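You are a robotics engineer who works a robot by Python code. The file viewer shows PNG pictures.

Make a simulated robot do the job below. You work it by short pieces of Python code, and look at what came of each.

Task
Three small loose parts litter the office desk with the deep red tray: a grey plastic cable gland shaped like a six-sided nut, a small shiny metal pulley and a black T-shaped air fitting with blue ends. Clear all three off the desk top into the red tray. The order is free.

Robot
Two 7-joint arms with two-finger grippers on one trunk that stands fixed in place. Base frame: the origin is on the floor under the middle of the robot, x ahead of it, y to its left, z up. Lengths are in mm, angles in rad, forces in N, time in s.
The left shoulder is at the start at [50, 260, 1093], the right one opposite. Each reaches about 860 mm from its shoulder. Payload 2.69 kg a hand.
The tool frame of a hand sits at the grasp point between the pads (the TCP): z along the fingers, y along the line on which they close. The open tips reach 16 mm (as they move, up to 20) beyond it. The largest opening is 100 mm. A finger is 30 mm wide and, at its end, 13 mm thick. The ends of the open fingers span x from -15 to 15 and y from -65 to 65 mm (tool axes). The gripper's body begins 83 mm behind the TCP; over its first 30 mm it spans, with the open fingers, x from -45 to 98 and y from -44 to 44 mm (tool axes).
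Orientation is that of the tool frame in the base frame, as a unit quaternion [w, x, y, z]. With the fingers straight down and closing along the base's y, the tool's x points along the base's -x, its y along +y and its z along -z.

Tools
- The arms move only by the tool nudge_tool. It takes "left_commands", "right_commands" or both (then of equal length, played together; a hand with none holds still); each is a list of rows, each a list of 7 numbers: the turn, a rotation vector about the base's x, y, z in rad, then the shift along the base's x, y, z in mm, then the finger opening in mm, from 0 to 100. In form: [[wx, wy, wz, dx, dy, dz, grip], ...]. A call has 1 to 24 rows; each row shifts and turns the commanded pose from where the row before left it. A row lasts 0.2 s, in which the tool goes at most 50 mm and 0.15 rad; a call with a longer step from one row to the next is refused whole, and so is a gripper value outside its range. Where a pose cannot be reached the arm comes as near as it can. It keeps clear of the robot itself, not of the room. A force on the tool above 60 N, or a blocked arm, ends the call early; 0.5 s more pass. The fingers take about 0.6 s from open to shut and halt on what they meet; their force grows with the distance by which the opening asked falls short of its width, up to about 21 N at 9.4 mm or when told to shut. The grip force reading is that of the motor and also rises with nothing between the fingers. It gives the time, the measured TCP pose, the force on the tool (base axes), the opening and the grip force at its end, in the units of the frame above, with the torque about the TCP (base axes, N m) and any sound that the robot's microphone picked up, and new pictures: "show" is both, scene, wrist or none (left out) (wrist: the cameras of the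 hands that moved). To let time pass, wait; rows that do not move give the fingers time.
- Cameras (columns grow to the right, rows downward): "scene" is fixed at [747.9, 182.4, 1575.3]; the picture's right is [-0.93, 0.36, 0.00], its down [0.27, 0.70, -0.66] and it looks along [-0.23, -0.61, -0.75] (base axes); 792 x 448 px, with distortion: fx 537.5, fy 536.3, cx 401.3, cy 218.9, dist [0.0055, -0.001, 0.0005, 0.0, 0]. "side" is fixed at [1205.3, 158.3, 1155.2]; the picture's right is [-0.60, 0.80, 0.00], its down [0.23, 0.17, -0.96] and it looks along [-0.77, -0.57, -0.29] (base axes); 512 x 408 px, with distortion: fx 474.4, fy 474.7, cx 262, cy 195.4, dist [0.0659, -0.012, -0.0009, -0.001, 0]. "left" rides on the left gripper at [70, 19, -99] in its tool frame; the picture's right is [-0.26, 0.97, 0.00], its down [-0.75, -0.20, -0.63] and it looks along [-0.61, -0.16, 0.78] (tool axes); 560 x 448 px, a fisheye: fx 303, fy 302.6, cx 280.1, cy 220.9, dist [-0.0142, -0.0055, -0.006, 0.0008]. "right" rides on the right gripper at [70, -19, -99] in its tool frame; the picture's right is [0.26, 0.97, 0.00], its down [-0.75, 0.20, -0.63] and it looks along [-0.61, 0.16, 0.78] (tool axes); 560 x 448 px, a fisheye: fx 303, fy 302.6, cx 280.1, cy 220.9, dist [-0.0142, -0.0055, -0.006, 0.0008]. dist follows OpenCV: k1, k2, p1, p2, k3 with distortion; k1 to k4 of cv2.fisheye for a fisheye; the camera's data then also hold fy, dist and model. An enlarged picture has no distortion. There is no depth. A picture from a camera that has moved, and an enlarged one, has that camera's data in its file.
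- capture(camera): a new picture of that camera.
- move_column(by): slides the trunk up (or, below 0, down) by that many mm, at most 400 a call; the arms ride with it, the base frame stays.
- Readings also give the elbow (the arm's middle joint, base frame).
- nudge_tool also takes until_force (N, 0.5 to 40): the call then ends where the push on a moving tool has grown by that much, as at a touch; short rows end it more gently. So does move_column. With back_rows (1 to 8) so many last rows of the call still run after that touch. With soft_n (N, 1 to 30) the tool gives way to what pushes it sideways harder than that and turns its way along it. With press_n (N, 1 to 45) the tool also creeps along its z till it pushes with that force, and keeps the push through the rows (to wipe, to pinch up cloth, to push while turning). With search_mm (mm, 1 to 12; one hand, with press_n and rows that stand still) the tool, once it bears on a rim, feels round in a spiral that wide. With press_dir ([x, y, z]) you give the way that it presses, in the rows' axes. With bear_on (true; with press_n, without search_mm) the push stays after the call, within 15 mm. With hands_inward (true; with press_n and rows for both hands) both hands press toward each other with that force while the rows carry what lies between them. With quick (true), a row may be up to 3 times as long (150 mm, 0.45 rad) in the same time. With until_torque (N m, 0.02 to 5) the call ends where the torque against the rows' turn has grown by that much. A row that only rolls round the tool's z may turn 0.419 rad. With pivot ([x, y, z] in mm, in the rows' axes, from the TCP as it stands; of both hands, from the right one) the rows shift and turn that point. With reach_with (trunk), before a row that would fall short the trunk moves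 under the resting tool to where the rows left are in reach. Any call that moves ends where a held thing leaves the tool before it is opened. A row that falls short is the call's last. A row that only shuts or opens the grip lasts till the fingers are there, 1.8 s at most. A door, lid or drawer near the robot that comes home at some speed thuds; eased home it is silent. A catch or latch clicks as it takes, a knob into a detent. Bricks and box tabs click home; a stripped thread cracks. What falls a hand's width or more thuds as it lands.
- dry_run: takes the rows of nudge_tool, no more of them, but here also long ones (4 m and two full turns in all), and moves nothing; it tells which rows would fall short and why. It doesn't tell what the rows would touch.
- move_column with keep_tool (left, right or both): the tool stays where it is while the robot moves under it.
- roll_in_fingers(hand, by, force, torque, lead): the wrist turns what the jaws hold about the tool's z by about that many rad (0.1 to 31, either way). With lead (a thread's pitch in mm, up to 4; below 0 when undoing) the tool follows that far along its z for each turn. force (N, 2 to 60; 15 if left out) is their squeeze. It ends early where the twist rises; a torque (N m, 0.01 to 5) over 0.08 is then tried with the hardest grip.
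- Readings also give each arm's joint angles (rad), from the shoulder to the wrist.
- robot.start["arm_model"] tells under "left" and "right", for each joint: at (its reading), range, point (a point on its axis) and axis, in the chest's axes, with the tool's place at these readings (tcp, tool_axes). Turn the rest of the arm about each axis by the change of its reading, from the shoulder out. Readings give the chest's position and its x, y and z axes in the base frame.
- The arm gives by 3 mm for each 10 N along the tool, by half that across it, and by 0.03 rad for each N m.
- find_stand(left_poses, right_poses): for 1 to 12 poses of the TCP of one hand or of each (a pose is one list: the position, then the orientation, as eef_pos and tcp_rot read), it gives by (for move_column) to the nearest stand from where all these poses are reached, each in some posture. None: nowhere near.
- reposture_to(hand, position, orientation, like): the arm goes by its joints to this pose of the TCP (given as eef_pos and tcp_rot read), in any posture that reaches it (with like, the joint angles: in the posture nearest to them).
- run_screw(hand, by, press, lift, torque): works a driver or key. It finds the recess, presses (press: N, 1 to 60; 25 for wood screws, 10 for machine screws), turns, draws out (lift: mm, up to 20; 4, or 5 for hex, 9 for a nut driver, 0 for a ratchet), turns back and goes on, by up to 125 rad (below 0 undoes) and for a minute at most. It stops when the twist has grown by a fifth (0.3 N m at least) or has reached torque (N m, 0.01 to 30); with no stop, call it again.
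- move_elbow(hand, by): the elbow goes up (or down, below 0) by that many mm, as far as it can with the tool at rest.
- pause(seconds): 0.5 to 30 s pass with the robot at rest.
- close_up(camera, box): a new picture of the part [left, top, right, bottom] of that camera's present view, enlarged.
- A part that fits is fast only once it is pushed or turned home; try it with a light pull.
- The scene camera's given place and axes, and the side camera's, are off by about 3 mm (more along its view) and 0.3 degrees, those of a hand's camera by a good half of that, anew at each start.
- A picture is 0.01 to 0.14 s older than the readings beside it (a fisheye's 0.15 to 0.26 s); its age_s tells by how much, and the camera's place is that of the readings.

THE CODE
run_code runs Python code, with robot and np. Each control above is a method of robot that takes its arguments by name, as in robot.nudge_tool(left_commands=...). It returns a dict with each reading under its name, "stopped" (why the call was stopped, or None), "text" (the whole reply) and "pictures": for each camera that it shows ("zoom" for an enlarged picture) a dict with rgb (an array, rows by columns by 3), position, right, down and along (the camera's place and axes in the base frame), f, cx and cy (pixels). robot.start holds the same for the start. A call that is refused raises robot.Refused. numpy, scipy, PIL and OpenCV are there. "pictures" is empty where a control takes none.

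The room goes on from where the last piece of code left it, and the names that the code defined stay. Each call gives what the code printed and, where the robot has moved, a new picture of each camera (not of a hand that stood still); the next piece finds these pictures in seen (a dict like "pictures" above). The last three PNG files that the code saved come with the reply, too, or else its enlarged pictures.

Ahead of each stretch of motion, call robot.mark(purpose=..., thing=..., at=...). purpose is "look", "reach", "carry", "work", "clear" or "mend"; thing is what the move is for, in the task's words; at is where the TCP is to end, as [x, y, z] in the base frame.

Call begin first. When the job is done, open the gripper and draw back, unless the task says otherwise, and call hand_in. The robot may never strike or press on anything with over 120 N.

Request:
begin()

```text
The code runs in /workdir/runs/start0.
time_s: 0.0
left_eef_pos: [443.2, -29.2, 1092.9]
left_tcp_rot: [-0.001, 0.0, 1.0, 0.001]
left_contact_force: [0.5, -1.2, 0.6]
left_wrist_torque: [-0.02, 0.0, 0.02]
left_gripper_width: 99.9
left_grasp_force: 0.0
left_joint angles: [1.932, 0.079, -1.412, 1.36, -1.248, 1.819, -1.791]
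left_elbow: [358.2, 266.9, 1215.6]
right_eef_pos: [282.0, -342.7, 1170.8]
right_tcp_rot: [0.0, -0.001, 1.0, 0.0]
right_contact_force: [0.0, 0.1, 1.1]
right_wrist_torque: [0.05, 0.01, -0.04]
right_gripper_width: 100.1
right_grasp_force: 0.0
right_joint angles: [0.084, 2.101, 0.625, 2.035, -0.744, 1.859, -2.396]
right_elbow: [52.1, -538.6, 1269.9]
trunk travel left (down, up): [-151.0, 171.0]
chest position: [-0.6, -0.5, 1093.3]
chest axes: [[1.0, 0.0004, 0.0], [-0.0004, 1.0, 0.0], [0.0, 0.0, 1.0]]
at 0 s; pictures: scene, right, left, side
```

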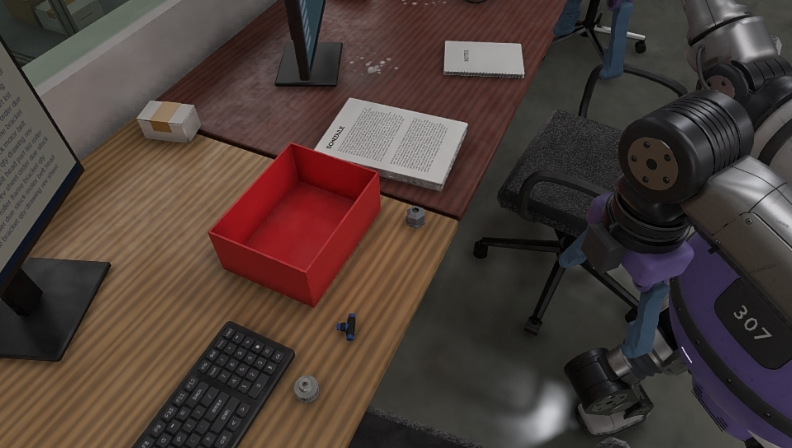

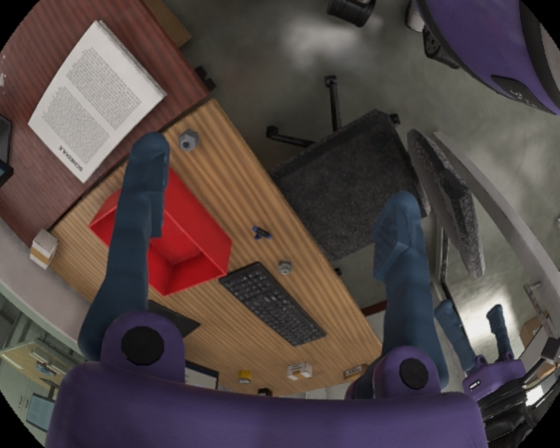

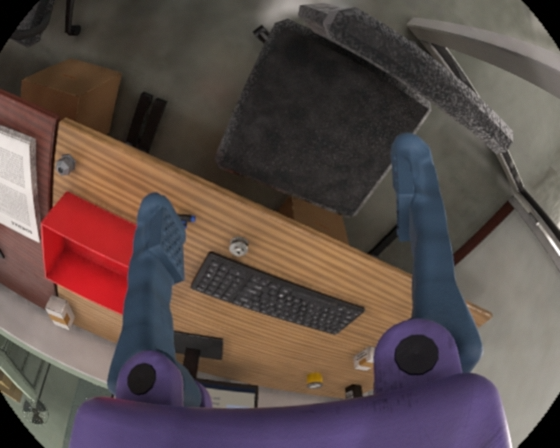

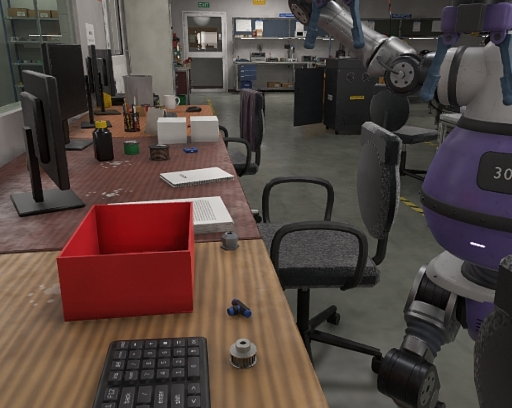

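```python
import cv2, json
from PIL import Image
S=robot.start
print(S.keys())
for k,v in S['pictures'].items():
    print(k,{a:(b if a!='rgb' else b.shape) for a,b in v.items()})
print(S['arm_model'])
z1=robot.close_up(camera='scene',box=[385,190,445,240])
z2=robot.close_up(camera='scene',box=[315,300,380,355])
z3=robot.close_up(camera='scene',box=[275,360,340,415])
print({a:(b if a!='rgb' else b.shape) for a,b in z1['pictures']['zoom'].items()})
print(z1['text'])
```

```text
dict_keys(['stopped', 'text', 'time_s', 'left_eef_pos', 'left_tcp_rot', 'left_contact_force', 'left_wrist_torque', 'left_gripper_width', 'left_grasp_force', 'left_joint angles', 'left_elbow', 'right_eef_pos', 'right_tcp_rot', 'right_contact_force', 'right_wrist_torque', 'right_gripper_width', 'right_grasp_force', 'right_joint angles', 'right_elbow', 'trunk travel left (down, up)', 'chest position', 'chest axes', 'pictures', 'arm_model'])
scene {'position': array([ 747.9,  182.4, 1575.3]), 'right': array([-0.9342,  0.3569,  0.    ]), 'down': array([ 0.2691,  0.7043, -0.657 ]), 'along': array([-0.2345, -0.6137, -0.7539]), 'f': 537.5, 'cx': 401.3, 'cy': 218.9, 'fy': 536.3, 'dist': array([ 0.0055, -0.001 ,  0.0005,  0.    ,  0.    ]), 'model': 'radial', 'age_s': 0.112, 'rgb': (448, 792, 3)}
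right {'position': array([ 214.4, -361.6, 1270.4]), 'right': array([-2.593e-01,  9.658e-01,  3.000e-04]), 'down': array([0.7502, 0.2013, 0.6298]), 'along': array([ 0.6081,  0.1635, -0.7768]), 'f': 303.0, 'cx': 280.1, 'cy': 220.9, 'fy': 302.6, 'dist': array([-0.0142, -0.0055, -0.006 ,  0.0008]), 'model': 'fisheye', 'age_s': 0.17, 'rgb': (448, 560, 3)}
left {'position': array([ 374.5,  -13.2, 1190.9]), 'right': array([ 2.577e-01,  9.662e-01, -5.000e-04]), 'down': array([ 0.7513, -0.2   ,  0.6289]), 'along': array([ 0.6075, -0.1625, -0.7774]), 'f': 303.0, 'cx': 280.1, 'cy': 220.9, 'fy': 302.6, 'dist': array([-0.0142, -0.0055, -0.006 ,  0.0008]), 'model': 'fisheye', 'age_s': 0.19, 'rgb': (448, 560, 3)}
side {'position': array([1205.3,  158.3, 1155.2]), 'right': array([-0.5981,  0.8014,  0.    ]), 'down': array([ 0.2338,  0.1745, -0.9565]), 'along': array([-0.7665, -0.5721, -0.2918]), 'f': 474.4, 'cx': 262.0, 'cy': 195.4, 'fy': 474.7, 'dist': array([ 0.0659, -0.012 , -0.0009, -0.001 ,  0.    ]), 'model': 'radial', 'age_s': 0.101, 'rgb': (408, 512, 3)}
{'left': {'at': [1.93173, 0.07871, -1.41145, 1.35944, -1.24808, 1.81916, -1.79001], 'range': [[-1.15192, 2.96706], [-0.40143, 2.56563], [-2.56563, 2.56563], [0.03491, 2.51327], [-2.86234, 2.86234], [-2.00713, 2.00713], [-3.00197, 3.00197]], 'point': [[50.0, 191.4, 0.0], [50.0, 260.0, 0.0], [142.3, 267.8, 34.9], [358.1, 266.3, 119.7], [398.0, 175.1, 151.0], [444.1, -30.7, 204.5], [444.1, -30.7, 149.5]], 'axis': [[0.0, -1.0, 0.0], [-0.3531, 0.0, 0.9356], [-0.9327, -0.0787, -0.352], [0.3603, -0.1582, -0.9193], [-0.2119, 0.9459, -0.2459], [0.9758, 0.2185, -0.0002], [0.0002, 0.0, 1.0]], 'slides': [False, False, False, False, False, False, False], 'tcp': [444.1, -30.7, -0.5], 'tool_axes': [[-1.0, -0.0012, 0.0002], [-0.0012, 1.0, 0.0],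 [-0.0002, 0.0, -1.0]]}, 'right': {'at': [0.08308, 2.10138, 0.62465, 2.03453, -0.74281, 1.85895, -2.39704], 'range': [[-1.15192, 2.96706], [-0.40143, 2.56563], [-2.56563, 2.56563], [0.03491, 2.51327], [-2.86234, 2.86234], [-2.00713, 2.00713], [-3.00197, 3.00197]], 'point': [[50.0, -191.4, 0.0], [50.0, -260.0, 0.0], [45.8, -345.4, 49.9], [51.5, -538.7, 177.8], [129.7, -484.9, 221.0], [283.0, -343.3, 282.9], [283.0, -343.3, 227.9]], 'axis': [[0.0, -1.0, 0.0], [-0.9966, 0.0, -0.083], [-0.042, -0.8625, 0.5043], [-0.6408, 0.4105, 0.6487], [0.7044, 0.6505, 0.2842], [-0.6785, 0.7346, 0.0003], [-0.0002, 0.0002, -1.0]], 'slides': [False, False, False, False, False, False, False], 'tcp': [282.9, -343.3, 77.9], 'tool_axes': [[-1.0, -0.0012, 0.0002], [-0.0012, 1.0, 0.0002], [-0.0002, 0.0002, -1.0]]}}
{'position': array([ 747.9,  182.4, 1575.3]), 'right': array([-0.9342,  0.3569,  0.    ]), 'down': array([ 0.2691,  0.7043, -0.657 ]), 'along': array([-0.2345, -0.6137, -0.7539]), 'f': 4789.8, 'cx': 274.1, 'cy': 258.3, 'age_s': 0.112, 'rgb': (447, 792, 3)}
8.91 times; it has an f, cx and cy of its own
at 0 s; pictures: 002_zoom.png, 003_zoom.png, 004_zoom.png
```

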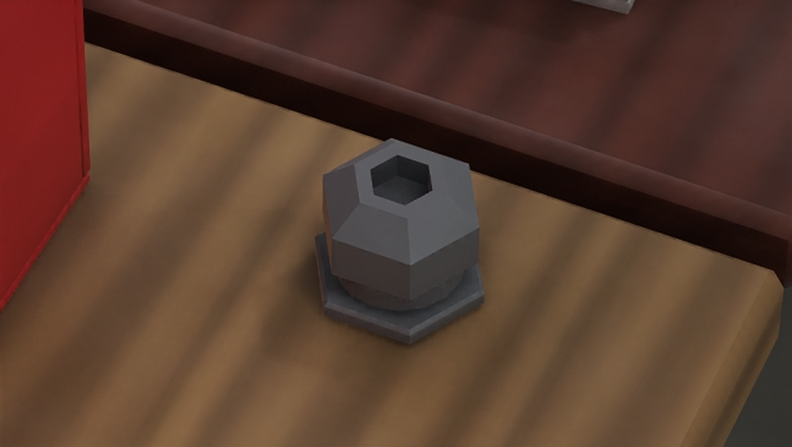

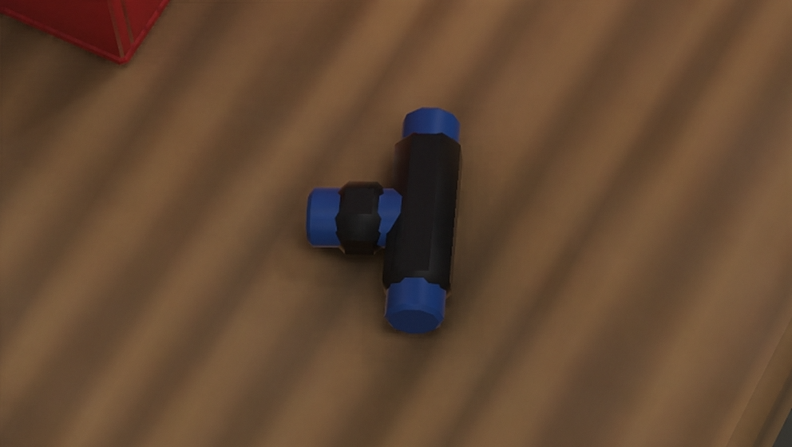

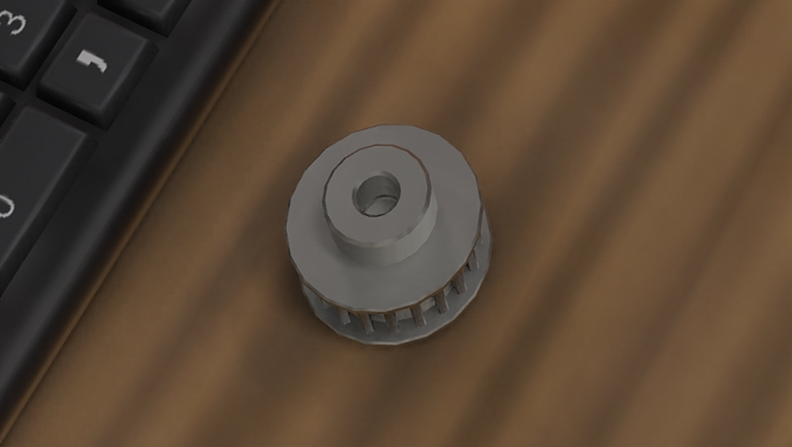

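```python
s1=robot.close_up(camera='side',box=[205,220,255,260])
s2=robot.close_up(camera='side',box=[213,288,263,328])
s3=robot.close_up(camera='side',box=[215,332,270,376])
for z in (z1,z2,z3,s1,s2,s3):
    p=z['pictures']['zoom'];print(p['f'],p['cx'],p['cy'],p['rgb'].shape)
```

```text
4789.8 274.1 258.3 (447, 792, 3)
4366.8 832.6 -660.0 (447, 792, 3)
4366.8 1157.2 -1147.3 (447, 792, 3)
4863.8 583.8 -251.9 (410, 512, 3)
4863.8 500.9 -945.0 (410, 512, 3)
4438.3 437.0 -1267.9 (410, 512, 3)
at 0 s; pictures: 005_zoom.png, 006_zoom.png, 007_zoom.png
```

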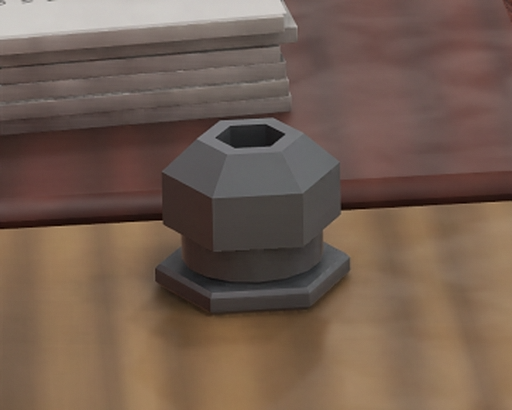

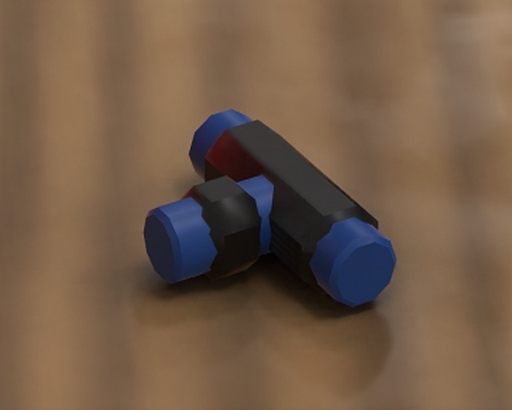

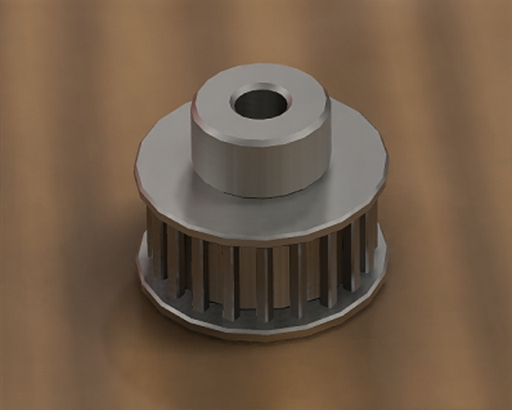

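```python
def ray(p,u,v):
    if 'pictures' in p: p=p['pictures']['zoom']
    K=np.array([[p['f'],0,p['cx']],[0,p.get('fy',p['f']),p['cy']],[0,0,1]])
    pt=np.array([[[u,v]]],float)
    m=p.get('model')
    if m=='fisheye': x,y=cv2.fisheye.undistortPoints(pt,K,np.array(p['dist']))[0,0]
    elif m=='radial': x,y=cv2.undistortPoints(pt,K,np.array(p['dist']))[0,0]
    else: x,y=(u-p['cx'])/p['f'],(v-p['cy'])/p.get('fy',p['f'])
    d=p['along']+x*p['right']+y*p['down']
    return np.array(p['position'],float),d/np.linalg.norm(d)
def tri(*rs):
    A=np.zeros((3,3));b=np.zeros(3)
    for o,d in rs:
        M=np.eye(3)-np.outer(d,d);A+=M;b+=M@o
    X=np.linalg.solve(A,b)
    return X.round(1),[round(float(np.linalg.norm(np.cross(X-o,d))),1) for o,d in rs]
def onz(r,z):
    o,d=r;return (o+d*(z-o[2])/d[2]).round(1)
def proj(p,X):
    if 'pictures' in p: p=p['pictures']['zoom']
    X=np.atleast_2d(np.array(X,float))-p['position']
    C=np.stack([X@p['right'],X@p['down'],X@p['along']],1)
    K=np.array([[p['f'],0,p['cx']],[0,p.get('fy',p['f']),p['cy']],[0,0,1]])
    m=p.get('model')
    if m=='fisheye': return cv2.fisheye.projectPoints(C[None],np.zeros(3),np.zeros(3),K,np.array(p['dist']))[0][0]
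    return cv2.projectPoints(C,np.zeros(3),np.zeros(3),K,np.array(p['dist']) if m else np.zeros(5))[0][:,0]
P=S['pictures']
print('gland top',tri(ray(z1,401,179),ray(s1,250,135)))
print('pulley top',tri(ray(z3,377,194),ray(s3,261,103)))
print('T near end',tri(ray(z2,414,316),ray(s2,363,272)))
print('T stem end',tri(ray(z2,309,219),ray(s2,160,248)))
for n,a,b in [('rim near-right',(306,273),(193,250)),('rim near-left',(209,233),(57,257)),('rim far-left',(292,144),(94,205)),('rim far-right',(379,172),(192,201)),('bot near right',(313,306),(193,311)),('bot near left',(223,267),(65,320))]:
    print(n,tri(ray(P['scene'],*a),ray(P['side'],*b)))
t1=robot.close_up(camera='scene',box=[190,130,400,320])
t2=robot.close_up(camera='side',box=[40,185,220,335])
t3=robot.close_up(camera='right',box=[150,110,320,290])
for z in (t1,t2,t3):
    p=z['pictures']['zoom'];print({a:(b if a!='rgb' else b.shape) for a,b in p.items()})
```

```text
gland top (array([ 461.4, -486.9,  768. ]), [0.1, 0.1])
pulley top (array([ 760.4, -207.4,  765.7]), [0.8, 0.8])
T near end (array([ 669.4, -269.9,  743.4]), [0.7, 0.7])
T stem end (array([ 683.6, -300.1,  743.7]), [0.5, 0.5])
rim near-right (array([ 710.3, -350.6,  851.2]), [1.8, 1.8])
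rim near-left (array([ 848.9, -500.1,  848.3]), [0.9, 0.9])
rim far-left (array([ 658. , -682.9,  846.3]), [1.2, 1.2])
rim far-right (array([ 518.8, -540.1,  847. ]), [0.7, 0.7])
bot near right (array([ 710.7, -356.7,  740.1]), [2.3, 2.3])
bot near left (array([ 849.1, -504.1,  738.9]), [1.7, 1.7])
{'position': array([ 747.9,  182.4, 1575.3]), 'right': array([-0.9342,  0.3569,  0.    ]), 'down': array([ 0.2691,  0.7043, -0.657 ]), 'along': array([-0.2345, -0.6137, -0.7539]), 'f': 1262.2, 'cx': 645.4, 'cy': 209.2, 'age_s': 0.112, 'rgb': (447, 792, 3)}
{'position': array([1205.3,  158.3, 1155.2]), 'right': array([-0.5981,  0.8014,  0.    ]), 'down': array([ 0.2338,  0.1745, -0.9565]), 'along': array([-0.7665, -0.5721, -0.2918]), 'f': 1302.7, 'cx': 613.5, 'cy': 28.5, 'age_s': 0.101, 'rgb': (410, 512, 3)}
{'position': array([ 214.4, -361.6, 1270.4]), 'right': array([-2.593e-01,  9.658e-01,  3.000e-04]), 'down': array([0.7502, 0.2013, 0.6298]), 'along': array([ 0.6081,  0.1635, -0.7768]), 'f': 844.6, 'cx': 425.9, 'cy': 349.2, 'age_s': 0.17, 'rgb': (560, 560, 3)}
at 0 s; pictures: 008_zoom.png, 009_zoom.png, 010_zoom.png
```

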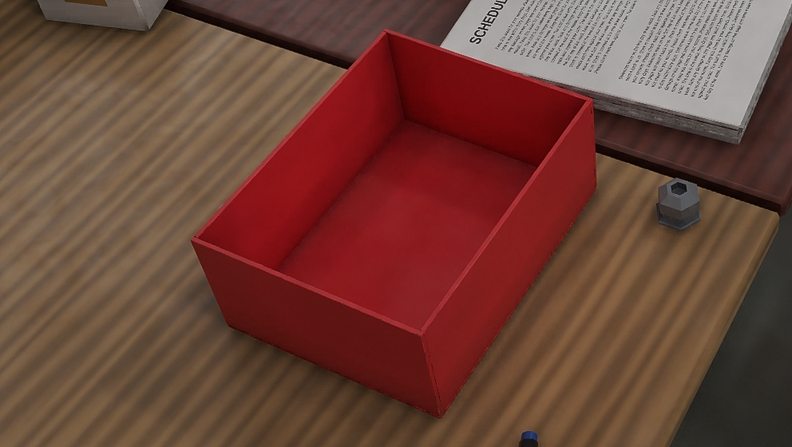

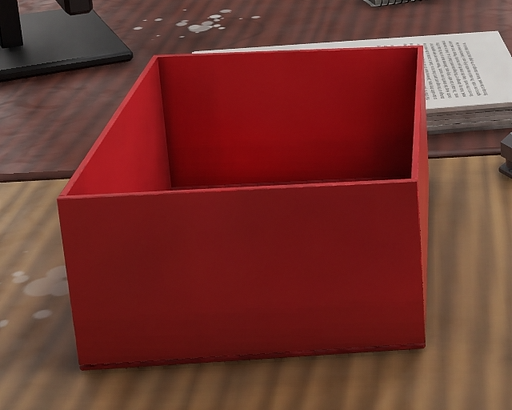

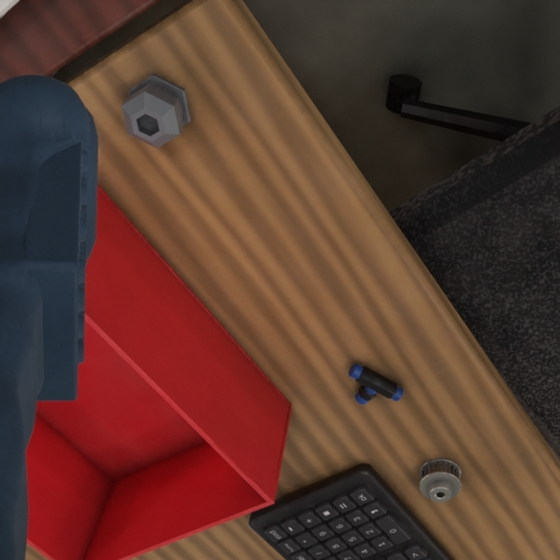

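```python
print('gland top',tri(ray(z1,401,179),ray(s1,250,135),ray(t3,148,125)))
print('pulley top',tri(ray(z3,377,194),ray(s3,261,103),ray(t3,440.5,495)))
print('tray rim NR',tri(ray(t1,423,336),ray(t2,417,181),ray(t3,275,503)))
print('tray bot NR',tri(ray(t1,440,418),ray(t2,425,347),ray(t3,291,403)))
print('tray rim NL',tri(ray(t1,191,239),ray(t2,57,198)))
print('tray bot NL',tri(ray(t1,229,327),ray(t2,80,370)))
print('tray rim FL',tri(ray(t1,387,30),ray(t2,156,54)))
print('tray rim FR',tri(ray(t1,593,98),ray(t2,423,45)))
# gland
print('gland hex corner, upper',tri(ray(z1,411,265),ray(s1,304,194)))
print('gland hex corner, lower',tri(ray(z1,411,300),ray(s1,304,246)))
print('gland hex corner2, upper',tri(ray(z1,332,239),ray(s1,213,197)))
print('gland hex corner2, lower',tri(ray(z1,332,274),ray(s1,213,250)))
print('gland hex corner3, upper',tri(ray(z1,479,229),ray(s1,340,165)))
print('gland base corner',tri(ray(z1,410,344),ray(s1,309,307)))
print('gland base corner2',tri(ray(z1,325,317),ray(s1,211,313)))
for uv in [(411,265),(332,239),(479,229),(469,164),(323,175)]: print(onz(ray(z1,*uv),758))
# T
for uv in [(414,316),(431,120),(309,219),(423,215)]: print('T',onz(ray(z2,*uv),743.5))
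for uv in [(402,396),(352,370),(360,402)]: print('T right cam',onz(ray(t3,*uv),743.5))
# pulley
for uv in [(287,220),(483,215),(385,124),(385,311)]: print('pul',onz(ray(z3,*uv),756))
print('pul dia', 254/4438.3*np.dot(np.array([760,-207,756])-P['side']['position'],P['side']['along']))
print('T body dia', 66/4366.8*np.dot(np.array([665,-290,744])-P['scene']['position'],P['scene']['along']))
for uv in [(294,349),(227,321),(238,447)]: print('kbd',onz(ray(P['scene'],*uv),750))
for uv in [(458,221),(350,440)]: print('edge',onz(ray(P['scene'],*uv),737))
for uv in [(110,262),(61,360),(27,257)]: print('monitor foot',onz(ray(P['scene'],*uv),745))
print('chair top', tri(ray(P['left'],335,14),ray(P['right'],410,131)), tri(ray(P['left'],508,138),ray(P['right'],480,272)))
c=robot.close_up(camera='side',box=[256,0,512,408])
c2=robot.close_up(camera='scene',box=[500,50,792,400])
```

```text
gland top (array([ 470.9, -473.9,  777.9]), [6.1, 5.1, 4.2])
pulley top (array([ 762.3, -203.4,  770.4]), [2.9, 2.5, 2.5])
tray rim NR (array([ 713. , -347.8,  852.7]), [4.1, 3.7, 3.7])
tray bot NR (array([ 713.3, -349.1,  743.5]), [3.9, 2.8, 3.2])
tray rim NL (array([ 849.7, -503. ,  847.3]), [0.9, 0.9])
tray bot NL (array([ 849.5, -502.8,  735.8]), [0.3, 0.3])
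tray rim FL (array([ 658.1, -684.6,  847.3]), [0.0, 0.0])
tray rim FR (array([ 518. , -540.5,  846.3]), [0.3, 0.3])
gland hex corner, upper (array([ 466.4, -467.9,  760.6]), [0.0, 0.0])
gland hex corner, lower (array([ 466.2, -468.1,  748.4]), [0.2, 0.2])
gland hex corner2, upper (array([ 480.4, -481.2,  761.2]), [0.1, 0.1])
gland hex corner2, lower (array([ 480.2, -481.6,  748.8]), [0.3, 0.3])
gland hex corner3, upper (array([ 447.7, -473.1,  759.9]), [0.1, 0.1])
gland base corner (array([ 466.7, -466.5,  734.8]), [0.2, 0.2])
gland base corner2 (array([ 482. , -481. ,  734.9]), [0.2, 0.2])
[ 465.5 -470.   758. ]
[ 479.3 -483.6  758. ]
[ 447.  -474.5  758. ]
[ 441.5 -493.8  758. ]
[ 474.1 -502.6  758. ]
T [ 669.6 -270.6  743.5]
T [ 651.9 -314.7  743.5]
T [ 683.8 -300.8  743.5]
T [ 660.6 -292.9  743.5]
T right cam [ 681.  -257.   743.5]
T right cam [ 663.7 -303.5  743.5]
T right cam [ 696.8 -289.6  743.5]
pul [ 778.6 -214.   756. ]
pul [ 742.5 -201.3  756. ]
pul [ 755.7 -226.5  756. ]
pul [ 765.2 -189.3  756. ]
pul dia 38.16021304553546
T body dia 14.147786479802141
kbd [ 763.3 -282.3  750. ]
kbd [ 860.  -376.8  750. ]
kbd [ 878.2 -155.7  750. ]
edge [ 380.  -452.9  737. ]
edge [ 719.5 -110.4  737. ]
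monitor foot [1049.  -590.1  745. ]
monitor foot [1129.8 -404.3  745. ]
monitor foot [1197.6 -659.9  745. ]
chair top (array([403.6, 106.2, 451.7]), [10.3, 10.3]) (array([587.9, 296.2, 831.5]), [1.7, 1.7])
at 0 s; pictures: 011_zoom.png, 012_zoom.png
```

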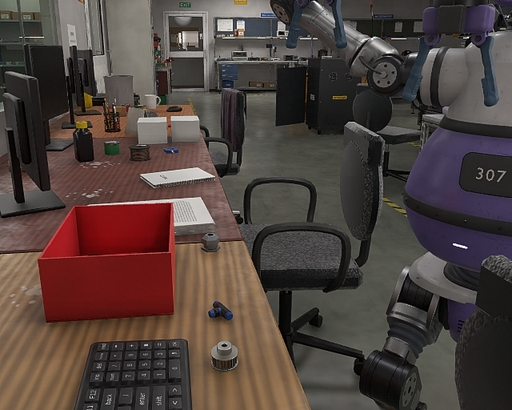

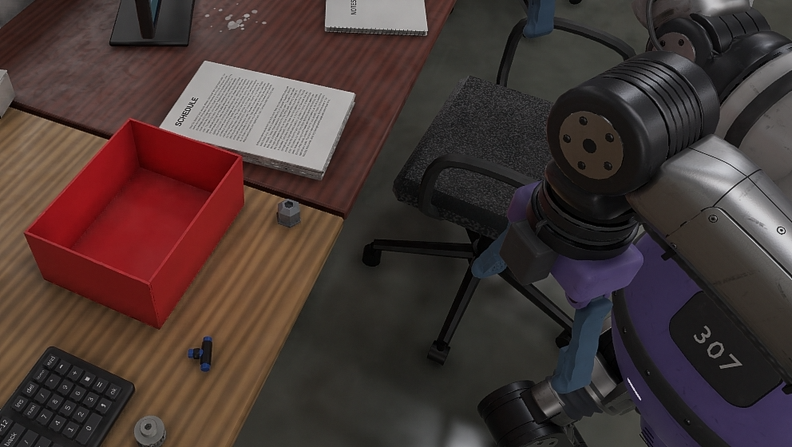

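```python
l1=robot.close_up(camera='left',box=[30,110,130,210])
l2=robot.close_up(camera='left',box=[170,190,270,290])
r1=robot.close_up(camera='right',box=[220,210,300,290])
for z in (l1,l2,r1):
    p=z['pictures']['zoom'];print({a:(b if a!='rgb' else b.shape) for a,b in p.items()})
```

```text
{'position': array([ 374.5,  -13.2, 1190.9]), 'right': array([ 2.577e-01,  9.662e-01, -5.000e-04]), 'down': array([ 0.7513, -0.2   ,  0.6289]), 'along': array([ 0.6075, -0.1625, -0.7774]), 'f': 849.8, 'cx': 1021.4, 'cy': 523.3, 'age_s': 0.19, 'rgb': (560, 560, 3)}
{'position': array([ 374.5,  -13.2, 1190.9]), 'right': array([ 2.577e-01,  9.662e-01, -5.000e-04]), 'down': array([ 0.7513, -0.2   ,  0.6289]), 'along': array([ 0.6075, -0.1625, -0.7774]), 'f': 1576.6, 'cx': 612.6, 'cy': 172.0, 'age_s': 0.19, 'rgb': (560, 560, 3)}
{'position': array([ 214.4, -361.6, 1270.4]), 'right': array([-2.593e-01,  9.658e-01,  3.000e-04]), 'down': array([0.7502, 0.2013, 0.6298]), 'along': array([ 0.6081,  0.1635, -0.7768]), 'f': 2054.8, 'cx': 421.6, 'cy': 75.0, 'age_s': 0.17, 'rgb': (560, 560, 3)}
at 0 s; pictures: 013_zoom.png, 014_zoom.png, 015_zoom.png
```

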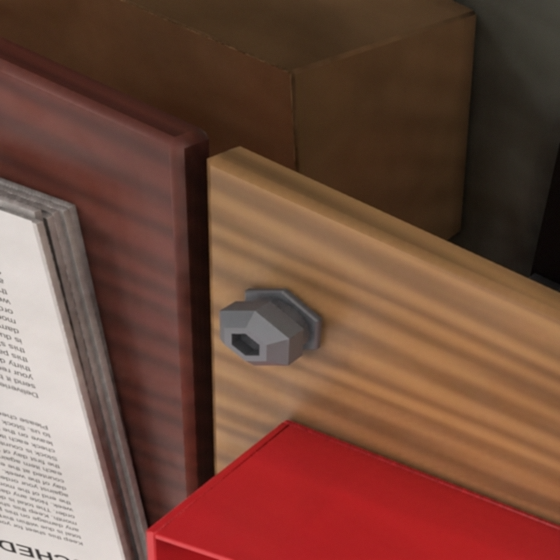

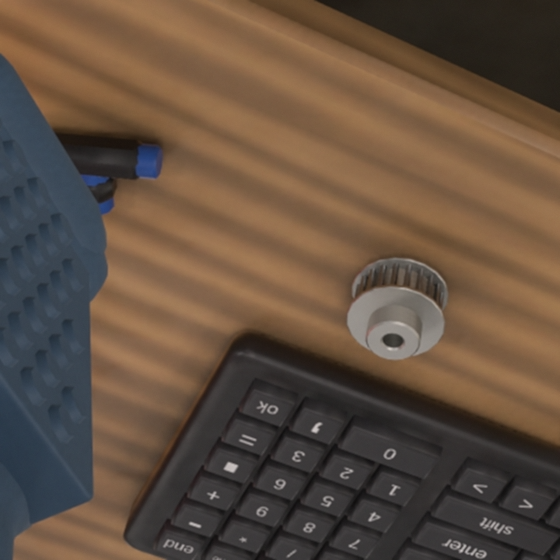

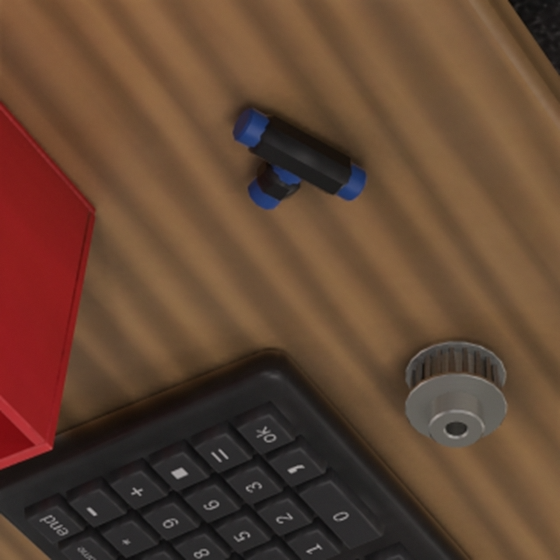

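```python
r2=robot.close_up(camera='right',box=[155,90,235,170])
r3=robot.close_up(camera='right',box=[80,170,240,310])
l3=robot.close_up(camera='left',box=[25,180,145,320])
for z in (r2,r3,l3):
    p=z['pictures']['zoom'];print({a:(b if a!='rgb' else b.shape) for a,b in p.items()})
```

```text
{'position': array([ 214.4, -361.6, 1270.4]), 'right': array([-2.593e-01,  9.658e-01,  3.000e-04]), 'down': array([0.7502, 0.2013, 0.6298]), 'along': array([ 0.6081,  0.1635, -0.7768]), 'f': 1719.4, 'cx': 817.5, 'cy': 854.0, 'age_s': 0.17, 'rgb': (560, 560, 3)}
{'position': array([ 214.4, -361.6, 1270.4]), 'right': array([-2.593e-01,  9.658e-01,  3.000e-04]), 'down': array([0.7502, 0.2013, 0.6298]), 'along': array([ 0.6081,  0.1635, -0.7768]), 'f': 817.7, 'cx': 668.6, 'cy': 213.5, 'age_s': 0.17, 'rgb': (560, 560, 3)}
{'position': array([ 374.5,  -13.2, 1190.9]), 'right': array([ 2.577e-01,  9.662e-01, -5.000e-04]), 'down': array([ 0.7513, -0.2   ,  0.6289]), 'along': array([ 0.6075, -0.1625, -0.7774]), 'f': 751.5, 'cx': 921.4, 'cy': 170.7, 'age_s': 0.19, 'rgb': (560, 560, 3)}
at 0 s; pictures: 016_zoom.png, 017_zoom.png, 018_zoom.png
```

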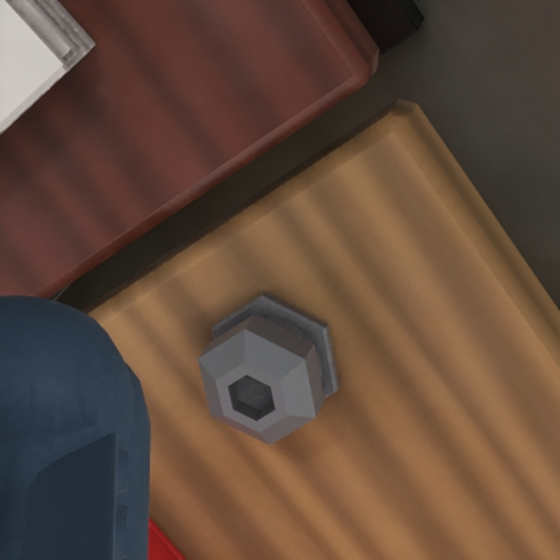

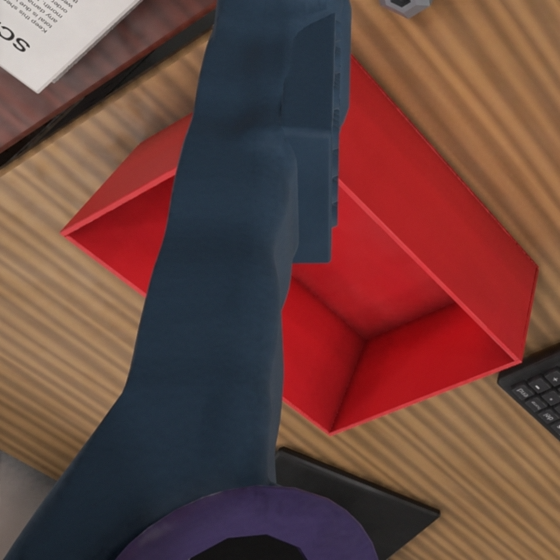

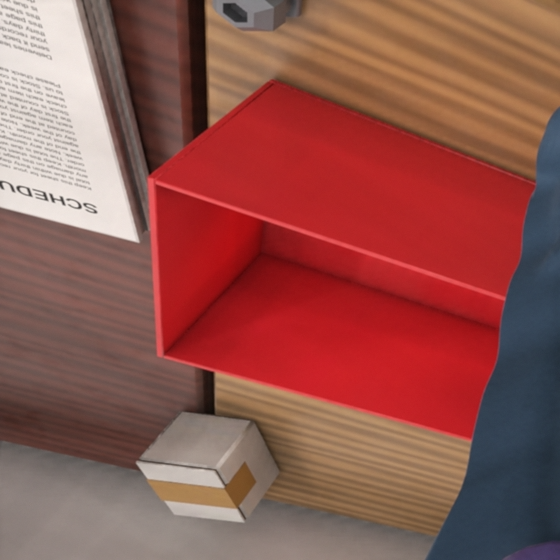

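```python
from scipy.optimize import least_squares
from scipy.spatial.transform import Rotation as R
obs={
'gland':[('sc',z1,401,179),('si',s1,250,135),('r',r2,251,397.5),('l',l1,245,345)],
'pulley':[('sc',z3,377,194),('si',s3,261,103),('r',r1,456,429.5),('l',l2,393,341)],
'Tnear':[('sc',z2,414,316),('si',s2,363,272),('l',l2,160,161)],
'Tstem':[('sc',z2,309,219),('si',s2,160,248)],
'rimNR':[('sc',t1,423,336),('si',t2,417,181),('r',r1,52,449)],
'botNR':[('sc',z2,123,64),('si',t2,425,347),('r',r1,95,210)],
'rimNL':[('sc',t1,191,239),('si',t2,57,198),('r',r3,330,435)],
'botNL':[('sc',t1,229,327),('si',t2,80,370)],
'rimFL':[('sc',t1,387,30),('si',t2,156,54),('r',r3,61,234),('l',l3,158,356)],
'rimFR':[('sc',t1,593,98),('si',t2,423,45),('l',l3,149,177)],
'botFR':[('sc',z1,91,178),('l',l1,288,421)],
'gbase':[('sc',z1,410,344),('si',s1,309,307)],
'ghex':[('sc',z1,411,265),('si',s1,304,194),('r',r2,318,417)],
'ghex2':[('sc',z1,332,239),('si',s1,213,197),('r',r2,269,445)],
}
cams=['sc','si','r','l'];sig={'sc':(3,.3),'si':(3,.3),'r':(1.8,.18),'l':(1.8,.18)}
def fit(obs,cams,sig):
    names=list(obs)
    rays={n:[(c,)+ray(p,u,v) for c,p,u,v in obs[n]] for n in names}
    x0=np.concatenate([np.zeros(6*len(cams))]+[tri(*[(o,d) for c,o,d in rays[n]])[0] for n in names])
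    def res(x):
        out=[];C={c:x[6*i:6*i+6] for i,c in enumerate(cams)}
        for c in cams: out+=list(C[c][:3]/sig[c][0])+list(C[c][3:]/np.radians(sig[c][1]))
        for j,n in enumerate(names):
            X=x[6*len(cams)+3*j:][:3]
            for c,o,d in rays[n]:
                dd=R.from_rotvec(C[c][3:]).apply(d)
                out+=list(np.cross(X-o-C[c][:3],dd)/0.6)
        return np.array(out)
    r=least_squares(res,x0,x_scale='jac')
    cov=np.linalg.inv(r.jac.T@r.jac);sd=np.sqrt(np.diag(cov))
    C={c:r.x[6*i:6*i+6] for i,c in enumerate(cams)}
    for c in cams: print(c,C[c][:3].round(1),np.degrees(C[c][3:]).round(2))
    X={}
    for j,n in enumerate(names):
        X[n]=r.x[6*len(cams)+3*j:][:3];print(n,X[n].round(1),sd[6*len(cams)+3*j:][:3].round(1))
    print('cost',r.cost)
    return C,X
C,X=fit(obs,cams,sig)
def cray(c,p,u,v):
    o,d=ray(p,u,v);return o+C[c][:3],R.from_rotvec(C[c][3:]).apply(d)
zT=X['Tnear'][2]
print('T',[onz(cray('sc',z2,*uv),zT) for uv in [(414,316),(431,122),(309,219),(423,218)]], onz(cray('r',r1,243,123),zT))
print('tray floor corner',tri(cray('sc',t1,405,119),cray('l',l3,262,252)))
```

```text
sc [ 0.8 -2.3 -6.2] [ 0.31 -0.19  0.33]
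si [ 1.7 -0.6 -1.3] [ 0.13  0.13 -0.16]
r [-1.1 -0.3  1. ] [-0.1  -0.1   0.04]
l [0.2 1.3 1.7] [ 0.04 -0.12  0.07]
gland [ 474.7 -472.4  774.6] [1.6 2.  2.5]
pulley [ 765.8 -201.   769.1] [1.8 1.6 2.2]
Tnear [ 676.8 -261.2  748.2] [1.7 1.7 2.3]
Tstem [ 691.  -290.8  748.6] [1.8 1.9 2.5]
rimNR [ 717.1 -345.4  850.6] [1.7 1.7 2.1]
botNR [ 717.6 -345.5  742.4] [1.8 1.8 2.4]
rimNL [ 855.  -489.4  850.3] [2.  2.1 2.2]
botNL [ 855.3 -488.1  741.8] [2.1 2.4 2.6]
rimFL [ 667.8 -666.1  851.4] [1.8 2.5 2.4]
rimFR [ 530.5 -524.7  851. ] [1.6 2.2 2.4]
botFR [ 531.1 -522.1  744.8] [1.7 2.7 3.1]
gbase [ 479.6 -452.6  741.6] [1.9 2.3 2.8]
ghex [ 479.6 -453.4  767.3] [1.6 2.  2.5]
ghex2 [ 493.  -467.2  767.4] [1.7 2.  2.5]
cost 12.189869458691536
T [array([ 676.9, -261.5,  748.2]), array([ 659.9, -304.5,  748.2]), array([ 691. , -291.1,  748.2]), array([ 668.4, -282.9,  748.2])] [ 659.7 -304.6  748.2]
tray floor corner (array([ 668.6, -663.4,  745.3]), [0.5, 0.5])
at 0 s; pictures: none, as the robot has not moved
```

```python
g1=robot.close_up(camera='side',box=[400,0,512,115])
g2=robot.close_up(camera='scene',box=[570,170,720,370])
g3=robot.close_up(camera='right',box=[420,280,550,420])
for z in (g1,g2,g3):
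    print(proj(z,[[443.2,-29.2,1092.9],[443.2,-29.2,1092.9+83],[443.2,-79.2,1076.9],[443.2,20.8,1076.9]]).round())
```

```text
[[304. 329.]
 [330. 117.]
 [179. 360.]
 [430. 376.]]
[[324. 292.]
 [379. 184.]
 [257. 230.]
 [378. 399.]]
[[167.  48.]
 [222. 132.]
 [122.  30.]
 [193.  42.]]
at 0 s; pictures: 019_zoom.png, 020_zoom.png, 021_zoom.png
```

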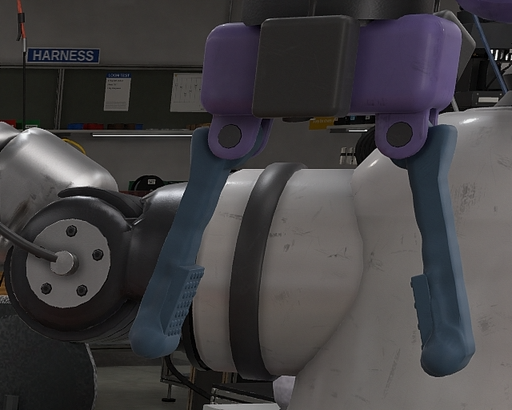

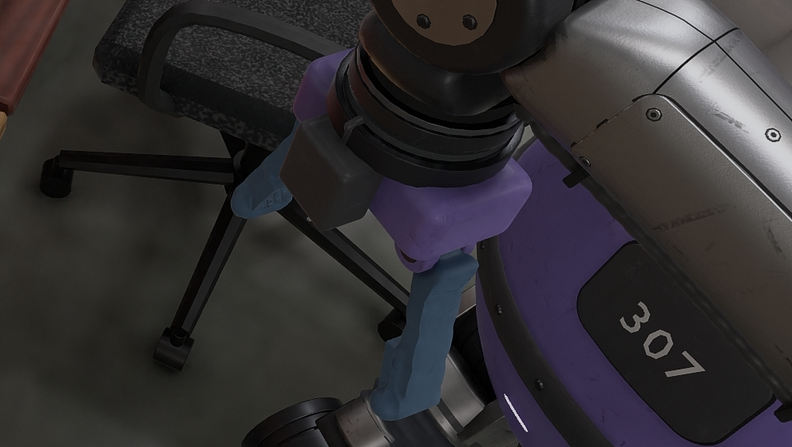

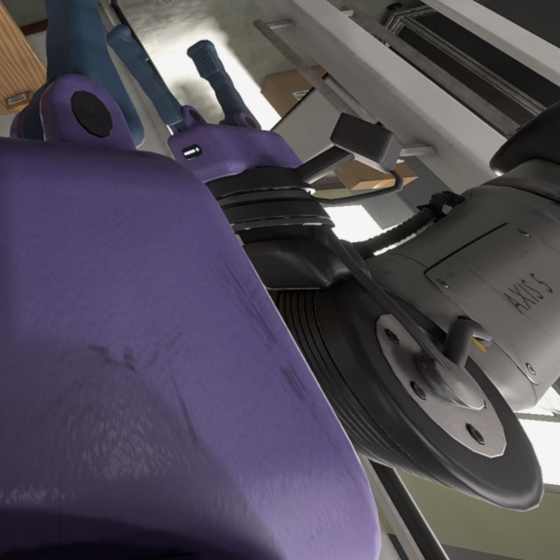

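```python
from scipy.interpolate import BSpline
from scipy.ndimage import minimum_filter1d, gaussian_filter1d
R0=R.from_matrix(np.diag([-1.,1,-1]))
def rot(th,al): return R.from_euler('z',th,degrees=True)*R0*R.from_euler('y',al,degrees=True)
def quat(r): q=r.as_quat(); return [q[3],q[0],q[1],q[2]]
def fromq(q): return R.from_quat([q[1],q[2],q[3],q[0]])
O=X['rimFR'][:2].copy();U=X['rimNR'][:2]-O;LU=np.linalg.norm(U);U/=LU;W=np.array([U[1],-U[0]]);LW=198.
DESK=741.5;FLOOR=745.;RIM=851.
def tray(u,w,z): return np.r_[O+u*U+w*W,z]
def boxpts(a,b,s=6):
    g=np.meshgrid(*[np.linspace(a[i],b[i],max(2,int((b[i]-a[i])/s)+1)) for i in range(3)]);return np.stack([x.ravel() for x in g],1)
BODY=np.vstack([boxpts((-45,-48,-113),(98,48,-83)),boxpts((-50,-50,-150),(100,50,-113),10)])
def clear(p,held=0):
    g=p[5]/2
    pts=[BODY,boxpts((-15,g,-25),(15,g+15,20)),boxpts((-15,-g-15,-25),(15,-g,20)),boxpts((-15,-max(45,g+12),-83),(15,max(45,g+12),-25))]
    if held: pts.append(boxpts((-25,-24,-10),(30,24,30)))
    Q=rot(p[3],p[4]).apply(np.vstack(pts))+p[:3]
    u=(Q[:,:2]-O)@U;w=(Q[:,:2]-O)@W;dz=np.maximum(Q[:,2]-RIM,0)
    du=np.maximum(np.maximum(-u,u-LU),0);dw=np.maximum(np.maximum(-w,w-LW),0)
    ins=np.maximum(np.minimum(np.minimum(u,LU-u),np.minimum(w,LW-w))-4,0)
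    return float(np.sqrt(du**2+dw**2+ins**2+dz**2).min())
def path(ctrl,v=42,wv=0.135,acc=0.34,n=None):
    # ctrl rows: x,y,z,yaw,lean,grip ; clamped quadratic B-spline, eased at both ends
    c=np.array(ctrl,float);k=min(2,len(c)-1)
    t=np.r_[[0]*k,np.linspace(0,1,len(c)-k+1),[1]*k]
    D=BSpline(t,c,k)(np.linspace(0,1,2001));d=np.diff(D,axis=0)
    s=np.r_[0,np.cumsum(np.maximum(np.linalg.norm(d[:,:3],axis=1)/v,np.radians(np.linalg.norm(d[:,3:5],axis=1))/wv)+1e-9)]
    for m in range(1,60):
        i=np.arange(m);w=np.minimum(1,np.minimum(i+1,m-i-0.4)*acc)
        if (n is None and w.sum()>=s[-1]) or m==n: break
    si=np.cumsum(w)/w.sum()*s[-1]
    return np.stack([np.interp(si,s,D[:,j]) for j in range(6)],1)
def rows(start,ps):
    out=[];a=np.array(start,float)
    for b in ps:
        out.append([float(x) for x in np.r_[(rot(b[3],b[4])*rot(a[3],a[4]).inv()).as_rotvec(),b[:3]-a[:3],np.clip(b[5],0,100)]]);a=b
    return out
def go(ps,**kw):
    global cur,last
    ps=np.array(ps,float)
    last=robot.nudge_tool(right_commands=rows(cur,ps),**kw)
    cur=ps[-1].copy()
    print('stop',last['stopped'],'t',last['time_s'],'aim',cur.round(1),'\n pos',last['right_eef_pos'],'rot err',np.degrees((fromq(last['right_tcp_rot'])*rot(cur[3],cur[4]).inv()).as_rotvec()).round(2),'F',last['right_contact_force'],'w',last['right_gripper_width'],'gf',last['right_grasp_force'],'\n q',last['right_joint angles'],'elbow',last['right_elbow'],'chest',last['chest position'])
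    return last
cur=np.r_[S['right_eef_pos'],0,0,100.]
def back(p,d): q=np.array(p,float);q[:3]-=d*rot(q[3],q[4]).apply([0,0,1]);return q
G=back([474.7,-472.4,761,-164.3,12,60],7)
pre=back(G,70)
p1=path([cur,[400,-470,1010,-150,10,70],back(G,130),pre])
print(len(p1),[round(clear(p)) for p in p1],clear(G))
print(robot.dry_run(right_commands=rows(cur,p1))['text'])
Gp=np.r_[tray(72,80,771.5),-222,12,52]
T=np.array([666,-282,765,-201.6,18,68]);Tp=np.r_[tray(138,92,768.5),-218,20,62]
Pu=np.array([761,-200,766,-195,32,54]);Pp=np.r_[tray(76,135,769.5),-222,32,54]
for n,p in dict(G=G,Gp=Gp,T=T,Tp=Tp,Pu=Pu,Pp=Pp).items():
    print(n,p.round(1),'clear',round(clear(p),1),'wrist dist',np.linalg.norm(back(p,205)[:3]-[50,-260,1093]).round())
up=lambda p,z:np.r_[p[:2],z,p[3:]]
seq=[p1[len(p1)//2],pre,G,up(G,900),up(Gp,900),Gp,up(Gp,900),up(T,900),T,up(T,900),up(Tp,900),Tp,up(Tp,900),back(Pu,80),Pu,up(Pu,900),up(Pp,900),Pp]
print(robot.dry_run(right_commands=rows(cur,seq))['text'])
```

```text
26 [395, 391, 385, 379, 372, 360, 343, 326, 308, 291, 275, 259, 245, 230, 217, 204, 192, 179, 164, 148, 130, 100, 66, 48, 44, 42] 15.811274324364986
Traceback (most recent call last):
  File "code9", line 51, in <module>
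    print(robot.dry_run(right_commands=rows(cur,p1))['text'])
          ~~~~~~~~~~~~~^^^^^^^^^^^^^^^^^^^^^^^^^^^^^
Refused: the rows must be a list of 1 to 24 entries
at 0 s; pictures: none, as the robot has not moved
```

```python
p1=path([cur,[390,-450,1030,-105,7,78],back(G,140)+[0,0,0,15,0,0],pre],wv=0.146)
print(len(p1),[round(clear(p)) for p in p1],clear(G))
print(robot.dry_run(right_commands=rows(cur,p1))['text'])
Gp=np.r_[tray(72,80,771.5),-222,12,52]
T=np.array([666,-282,765,-201.6,18,68]);Tp=np.r_[tray(138,92,768.5),-218,20,62]
Pu=np.array([761,-200,766,-195,32,54]);Pp=np.r_[tray(76,135,769.5),-222,32,54]
for n,p in dict(G=G,Gp=Gp,T=T,Tp=Tp,Pu=Pu,Pp=Pp).items():
    print(n,p.round(1),'clear',round(clear(p),1),'wrist dist',np.linalg.norm(back(p,205)[:3]-[50,-260,1093]).round())
up=lambda p,z:np.r_[p[:2],z,p[3:]]
seq=[p1[len(p1)//2],pre,G,up(G,900),up(Gp,900),Gp,up(Gp,900),up(T,900),T,up(T,900),up(Tp,900),Tp,up(Tp,900),back(Pu,80),Pu,up(Pu,900),up(Pp,900),Pp]
print(robot.dry_run(right_commands=rows(cur,seq))['text'])
```

```text
23 [394, 387, 378, 368, 357, 340, 319, 297, 276, 256, 236, 216, 197, 179, 161, 144, 124, 99, 75, 54, 45, 43, 42] 15.811274324364986
every row is in reach
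G [ 473.3 -472.8  767.8 -164.3   12.    60. ] clear 15.8 wrist dist 460.0
Gp [ 637.8 -532.5  771.5 -222.    12.    52. ] clear 9.8 wrist dist 619.0
T [ 666.  -282.   765.  -201.6   18.    68. ] clear 21.9 wrist dist 573.0
Tp [ 693.8 -495.4  768.5 -218.    20.    62. ] clear 4.1 wrist dist 633.0
Pu [ 761 -200  766 -195   32   54] clear 104.1 wrist dist 631.0
Pp [ 678.8 -569.4  769.5 -222.    32.    54. ] clear 14.3 wrist dist 615.0
right hand would fall short: row 6, 7, 8, 9, 10, 11, 12, 13, 14, 15, 16, 17, 18 (row 6: joint 1, 2 at its end (1 is at the shoulder); short by 101.0 mm and 0.0 rad; another posture of the arm reaches the last pose; with reach_with the robot looks for a place from which the rows are in reach)
at 0 s; pictures: scene, side
```

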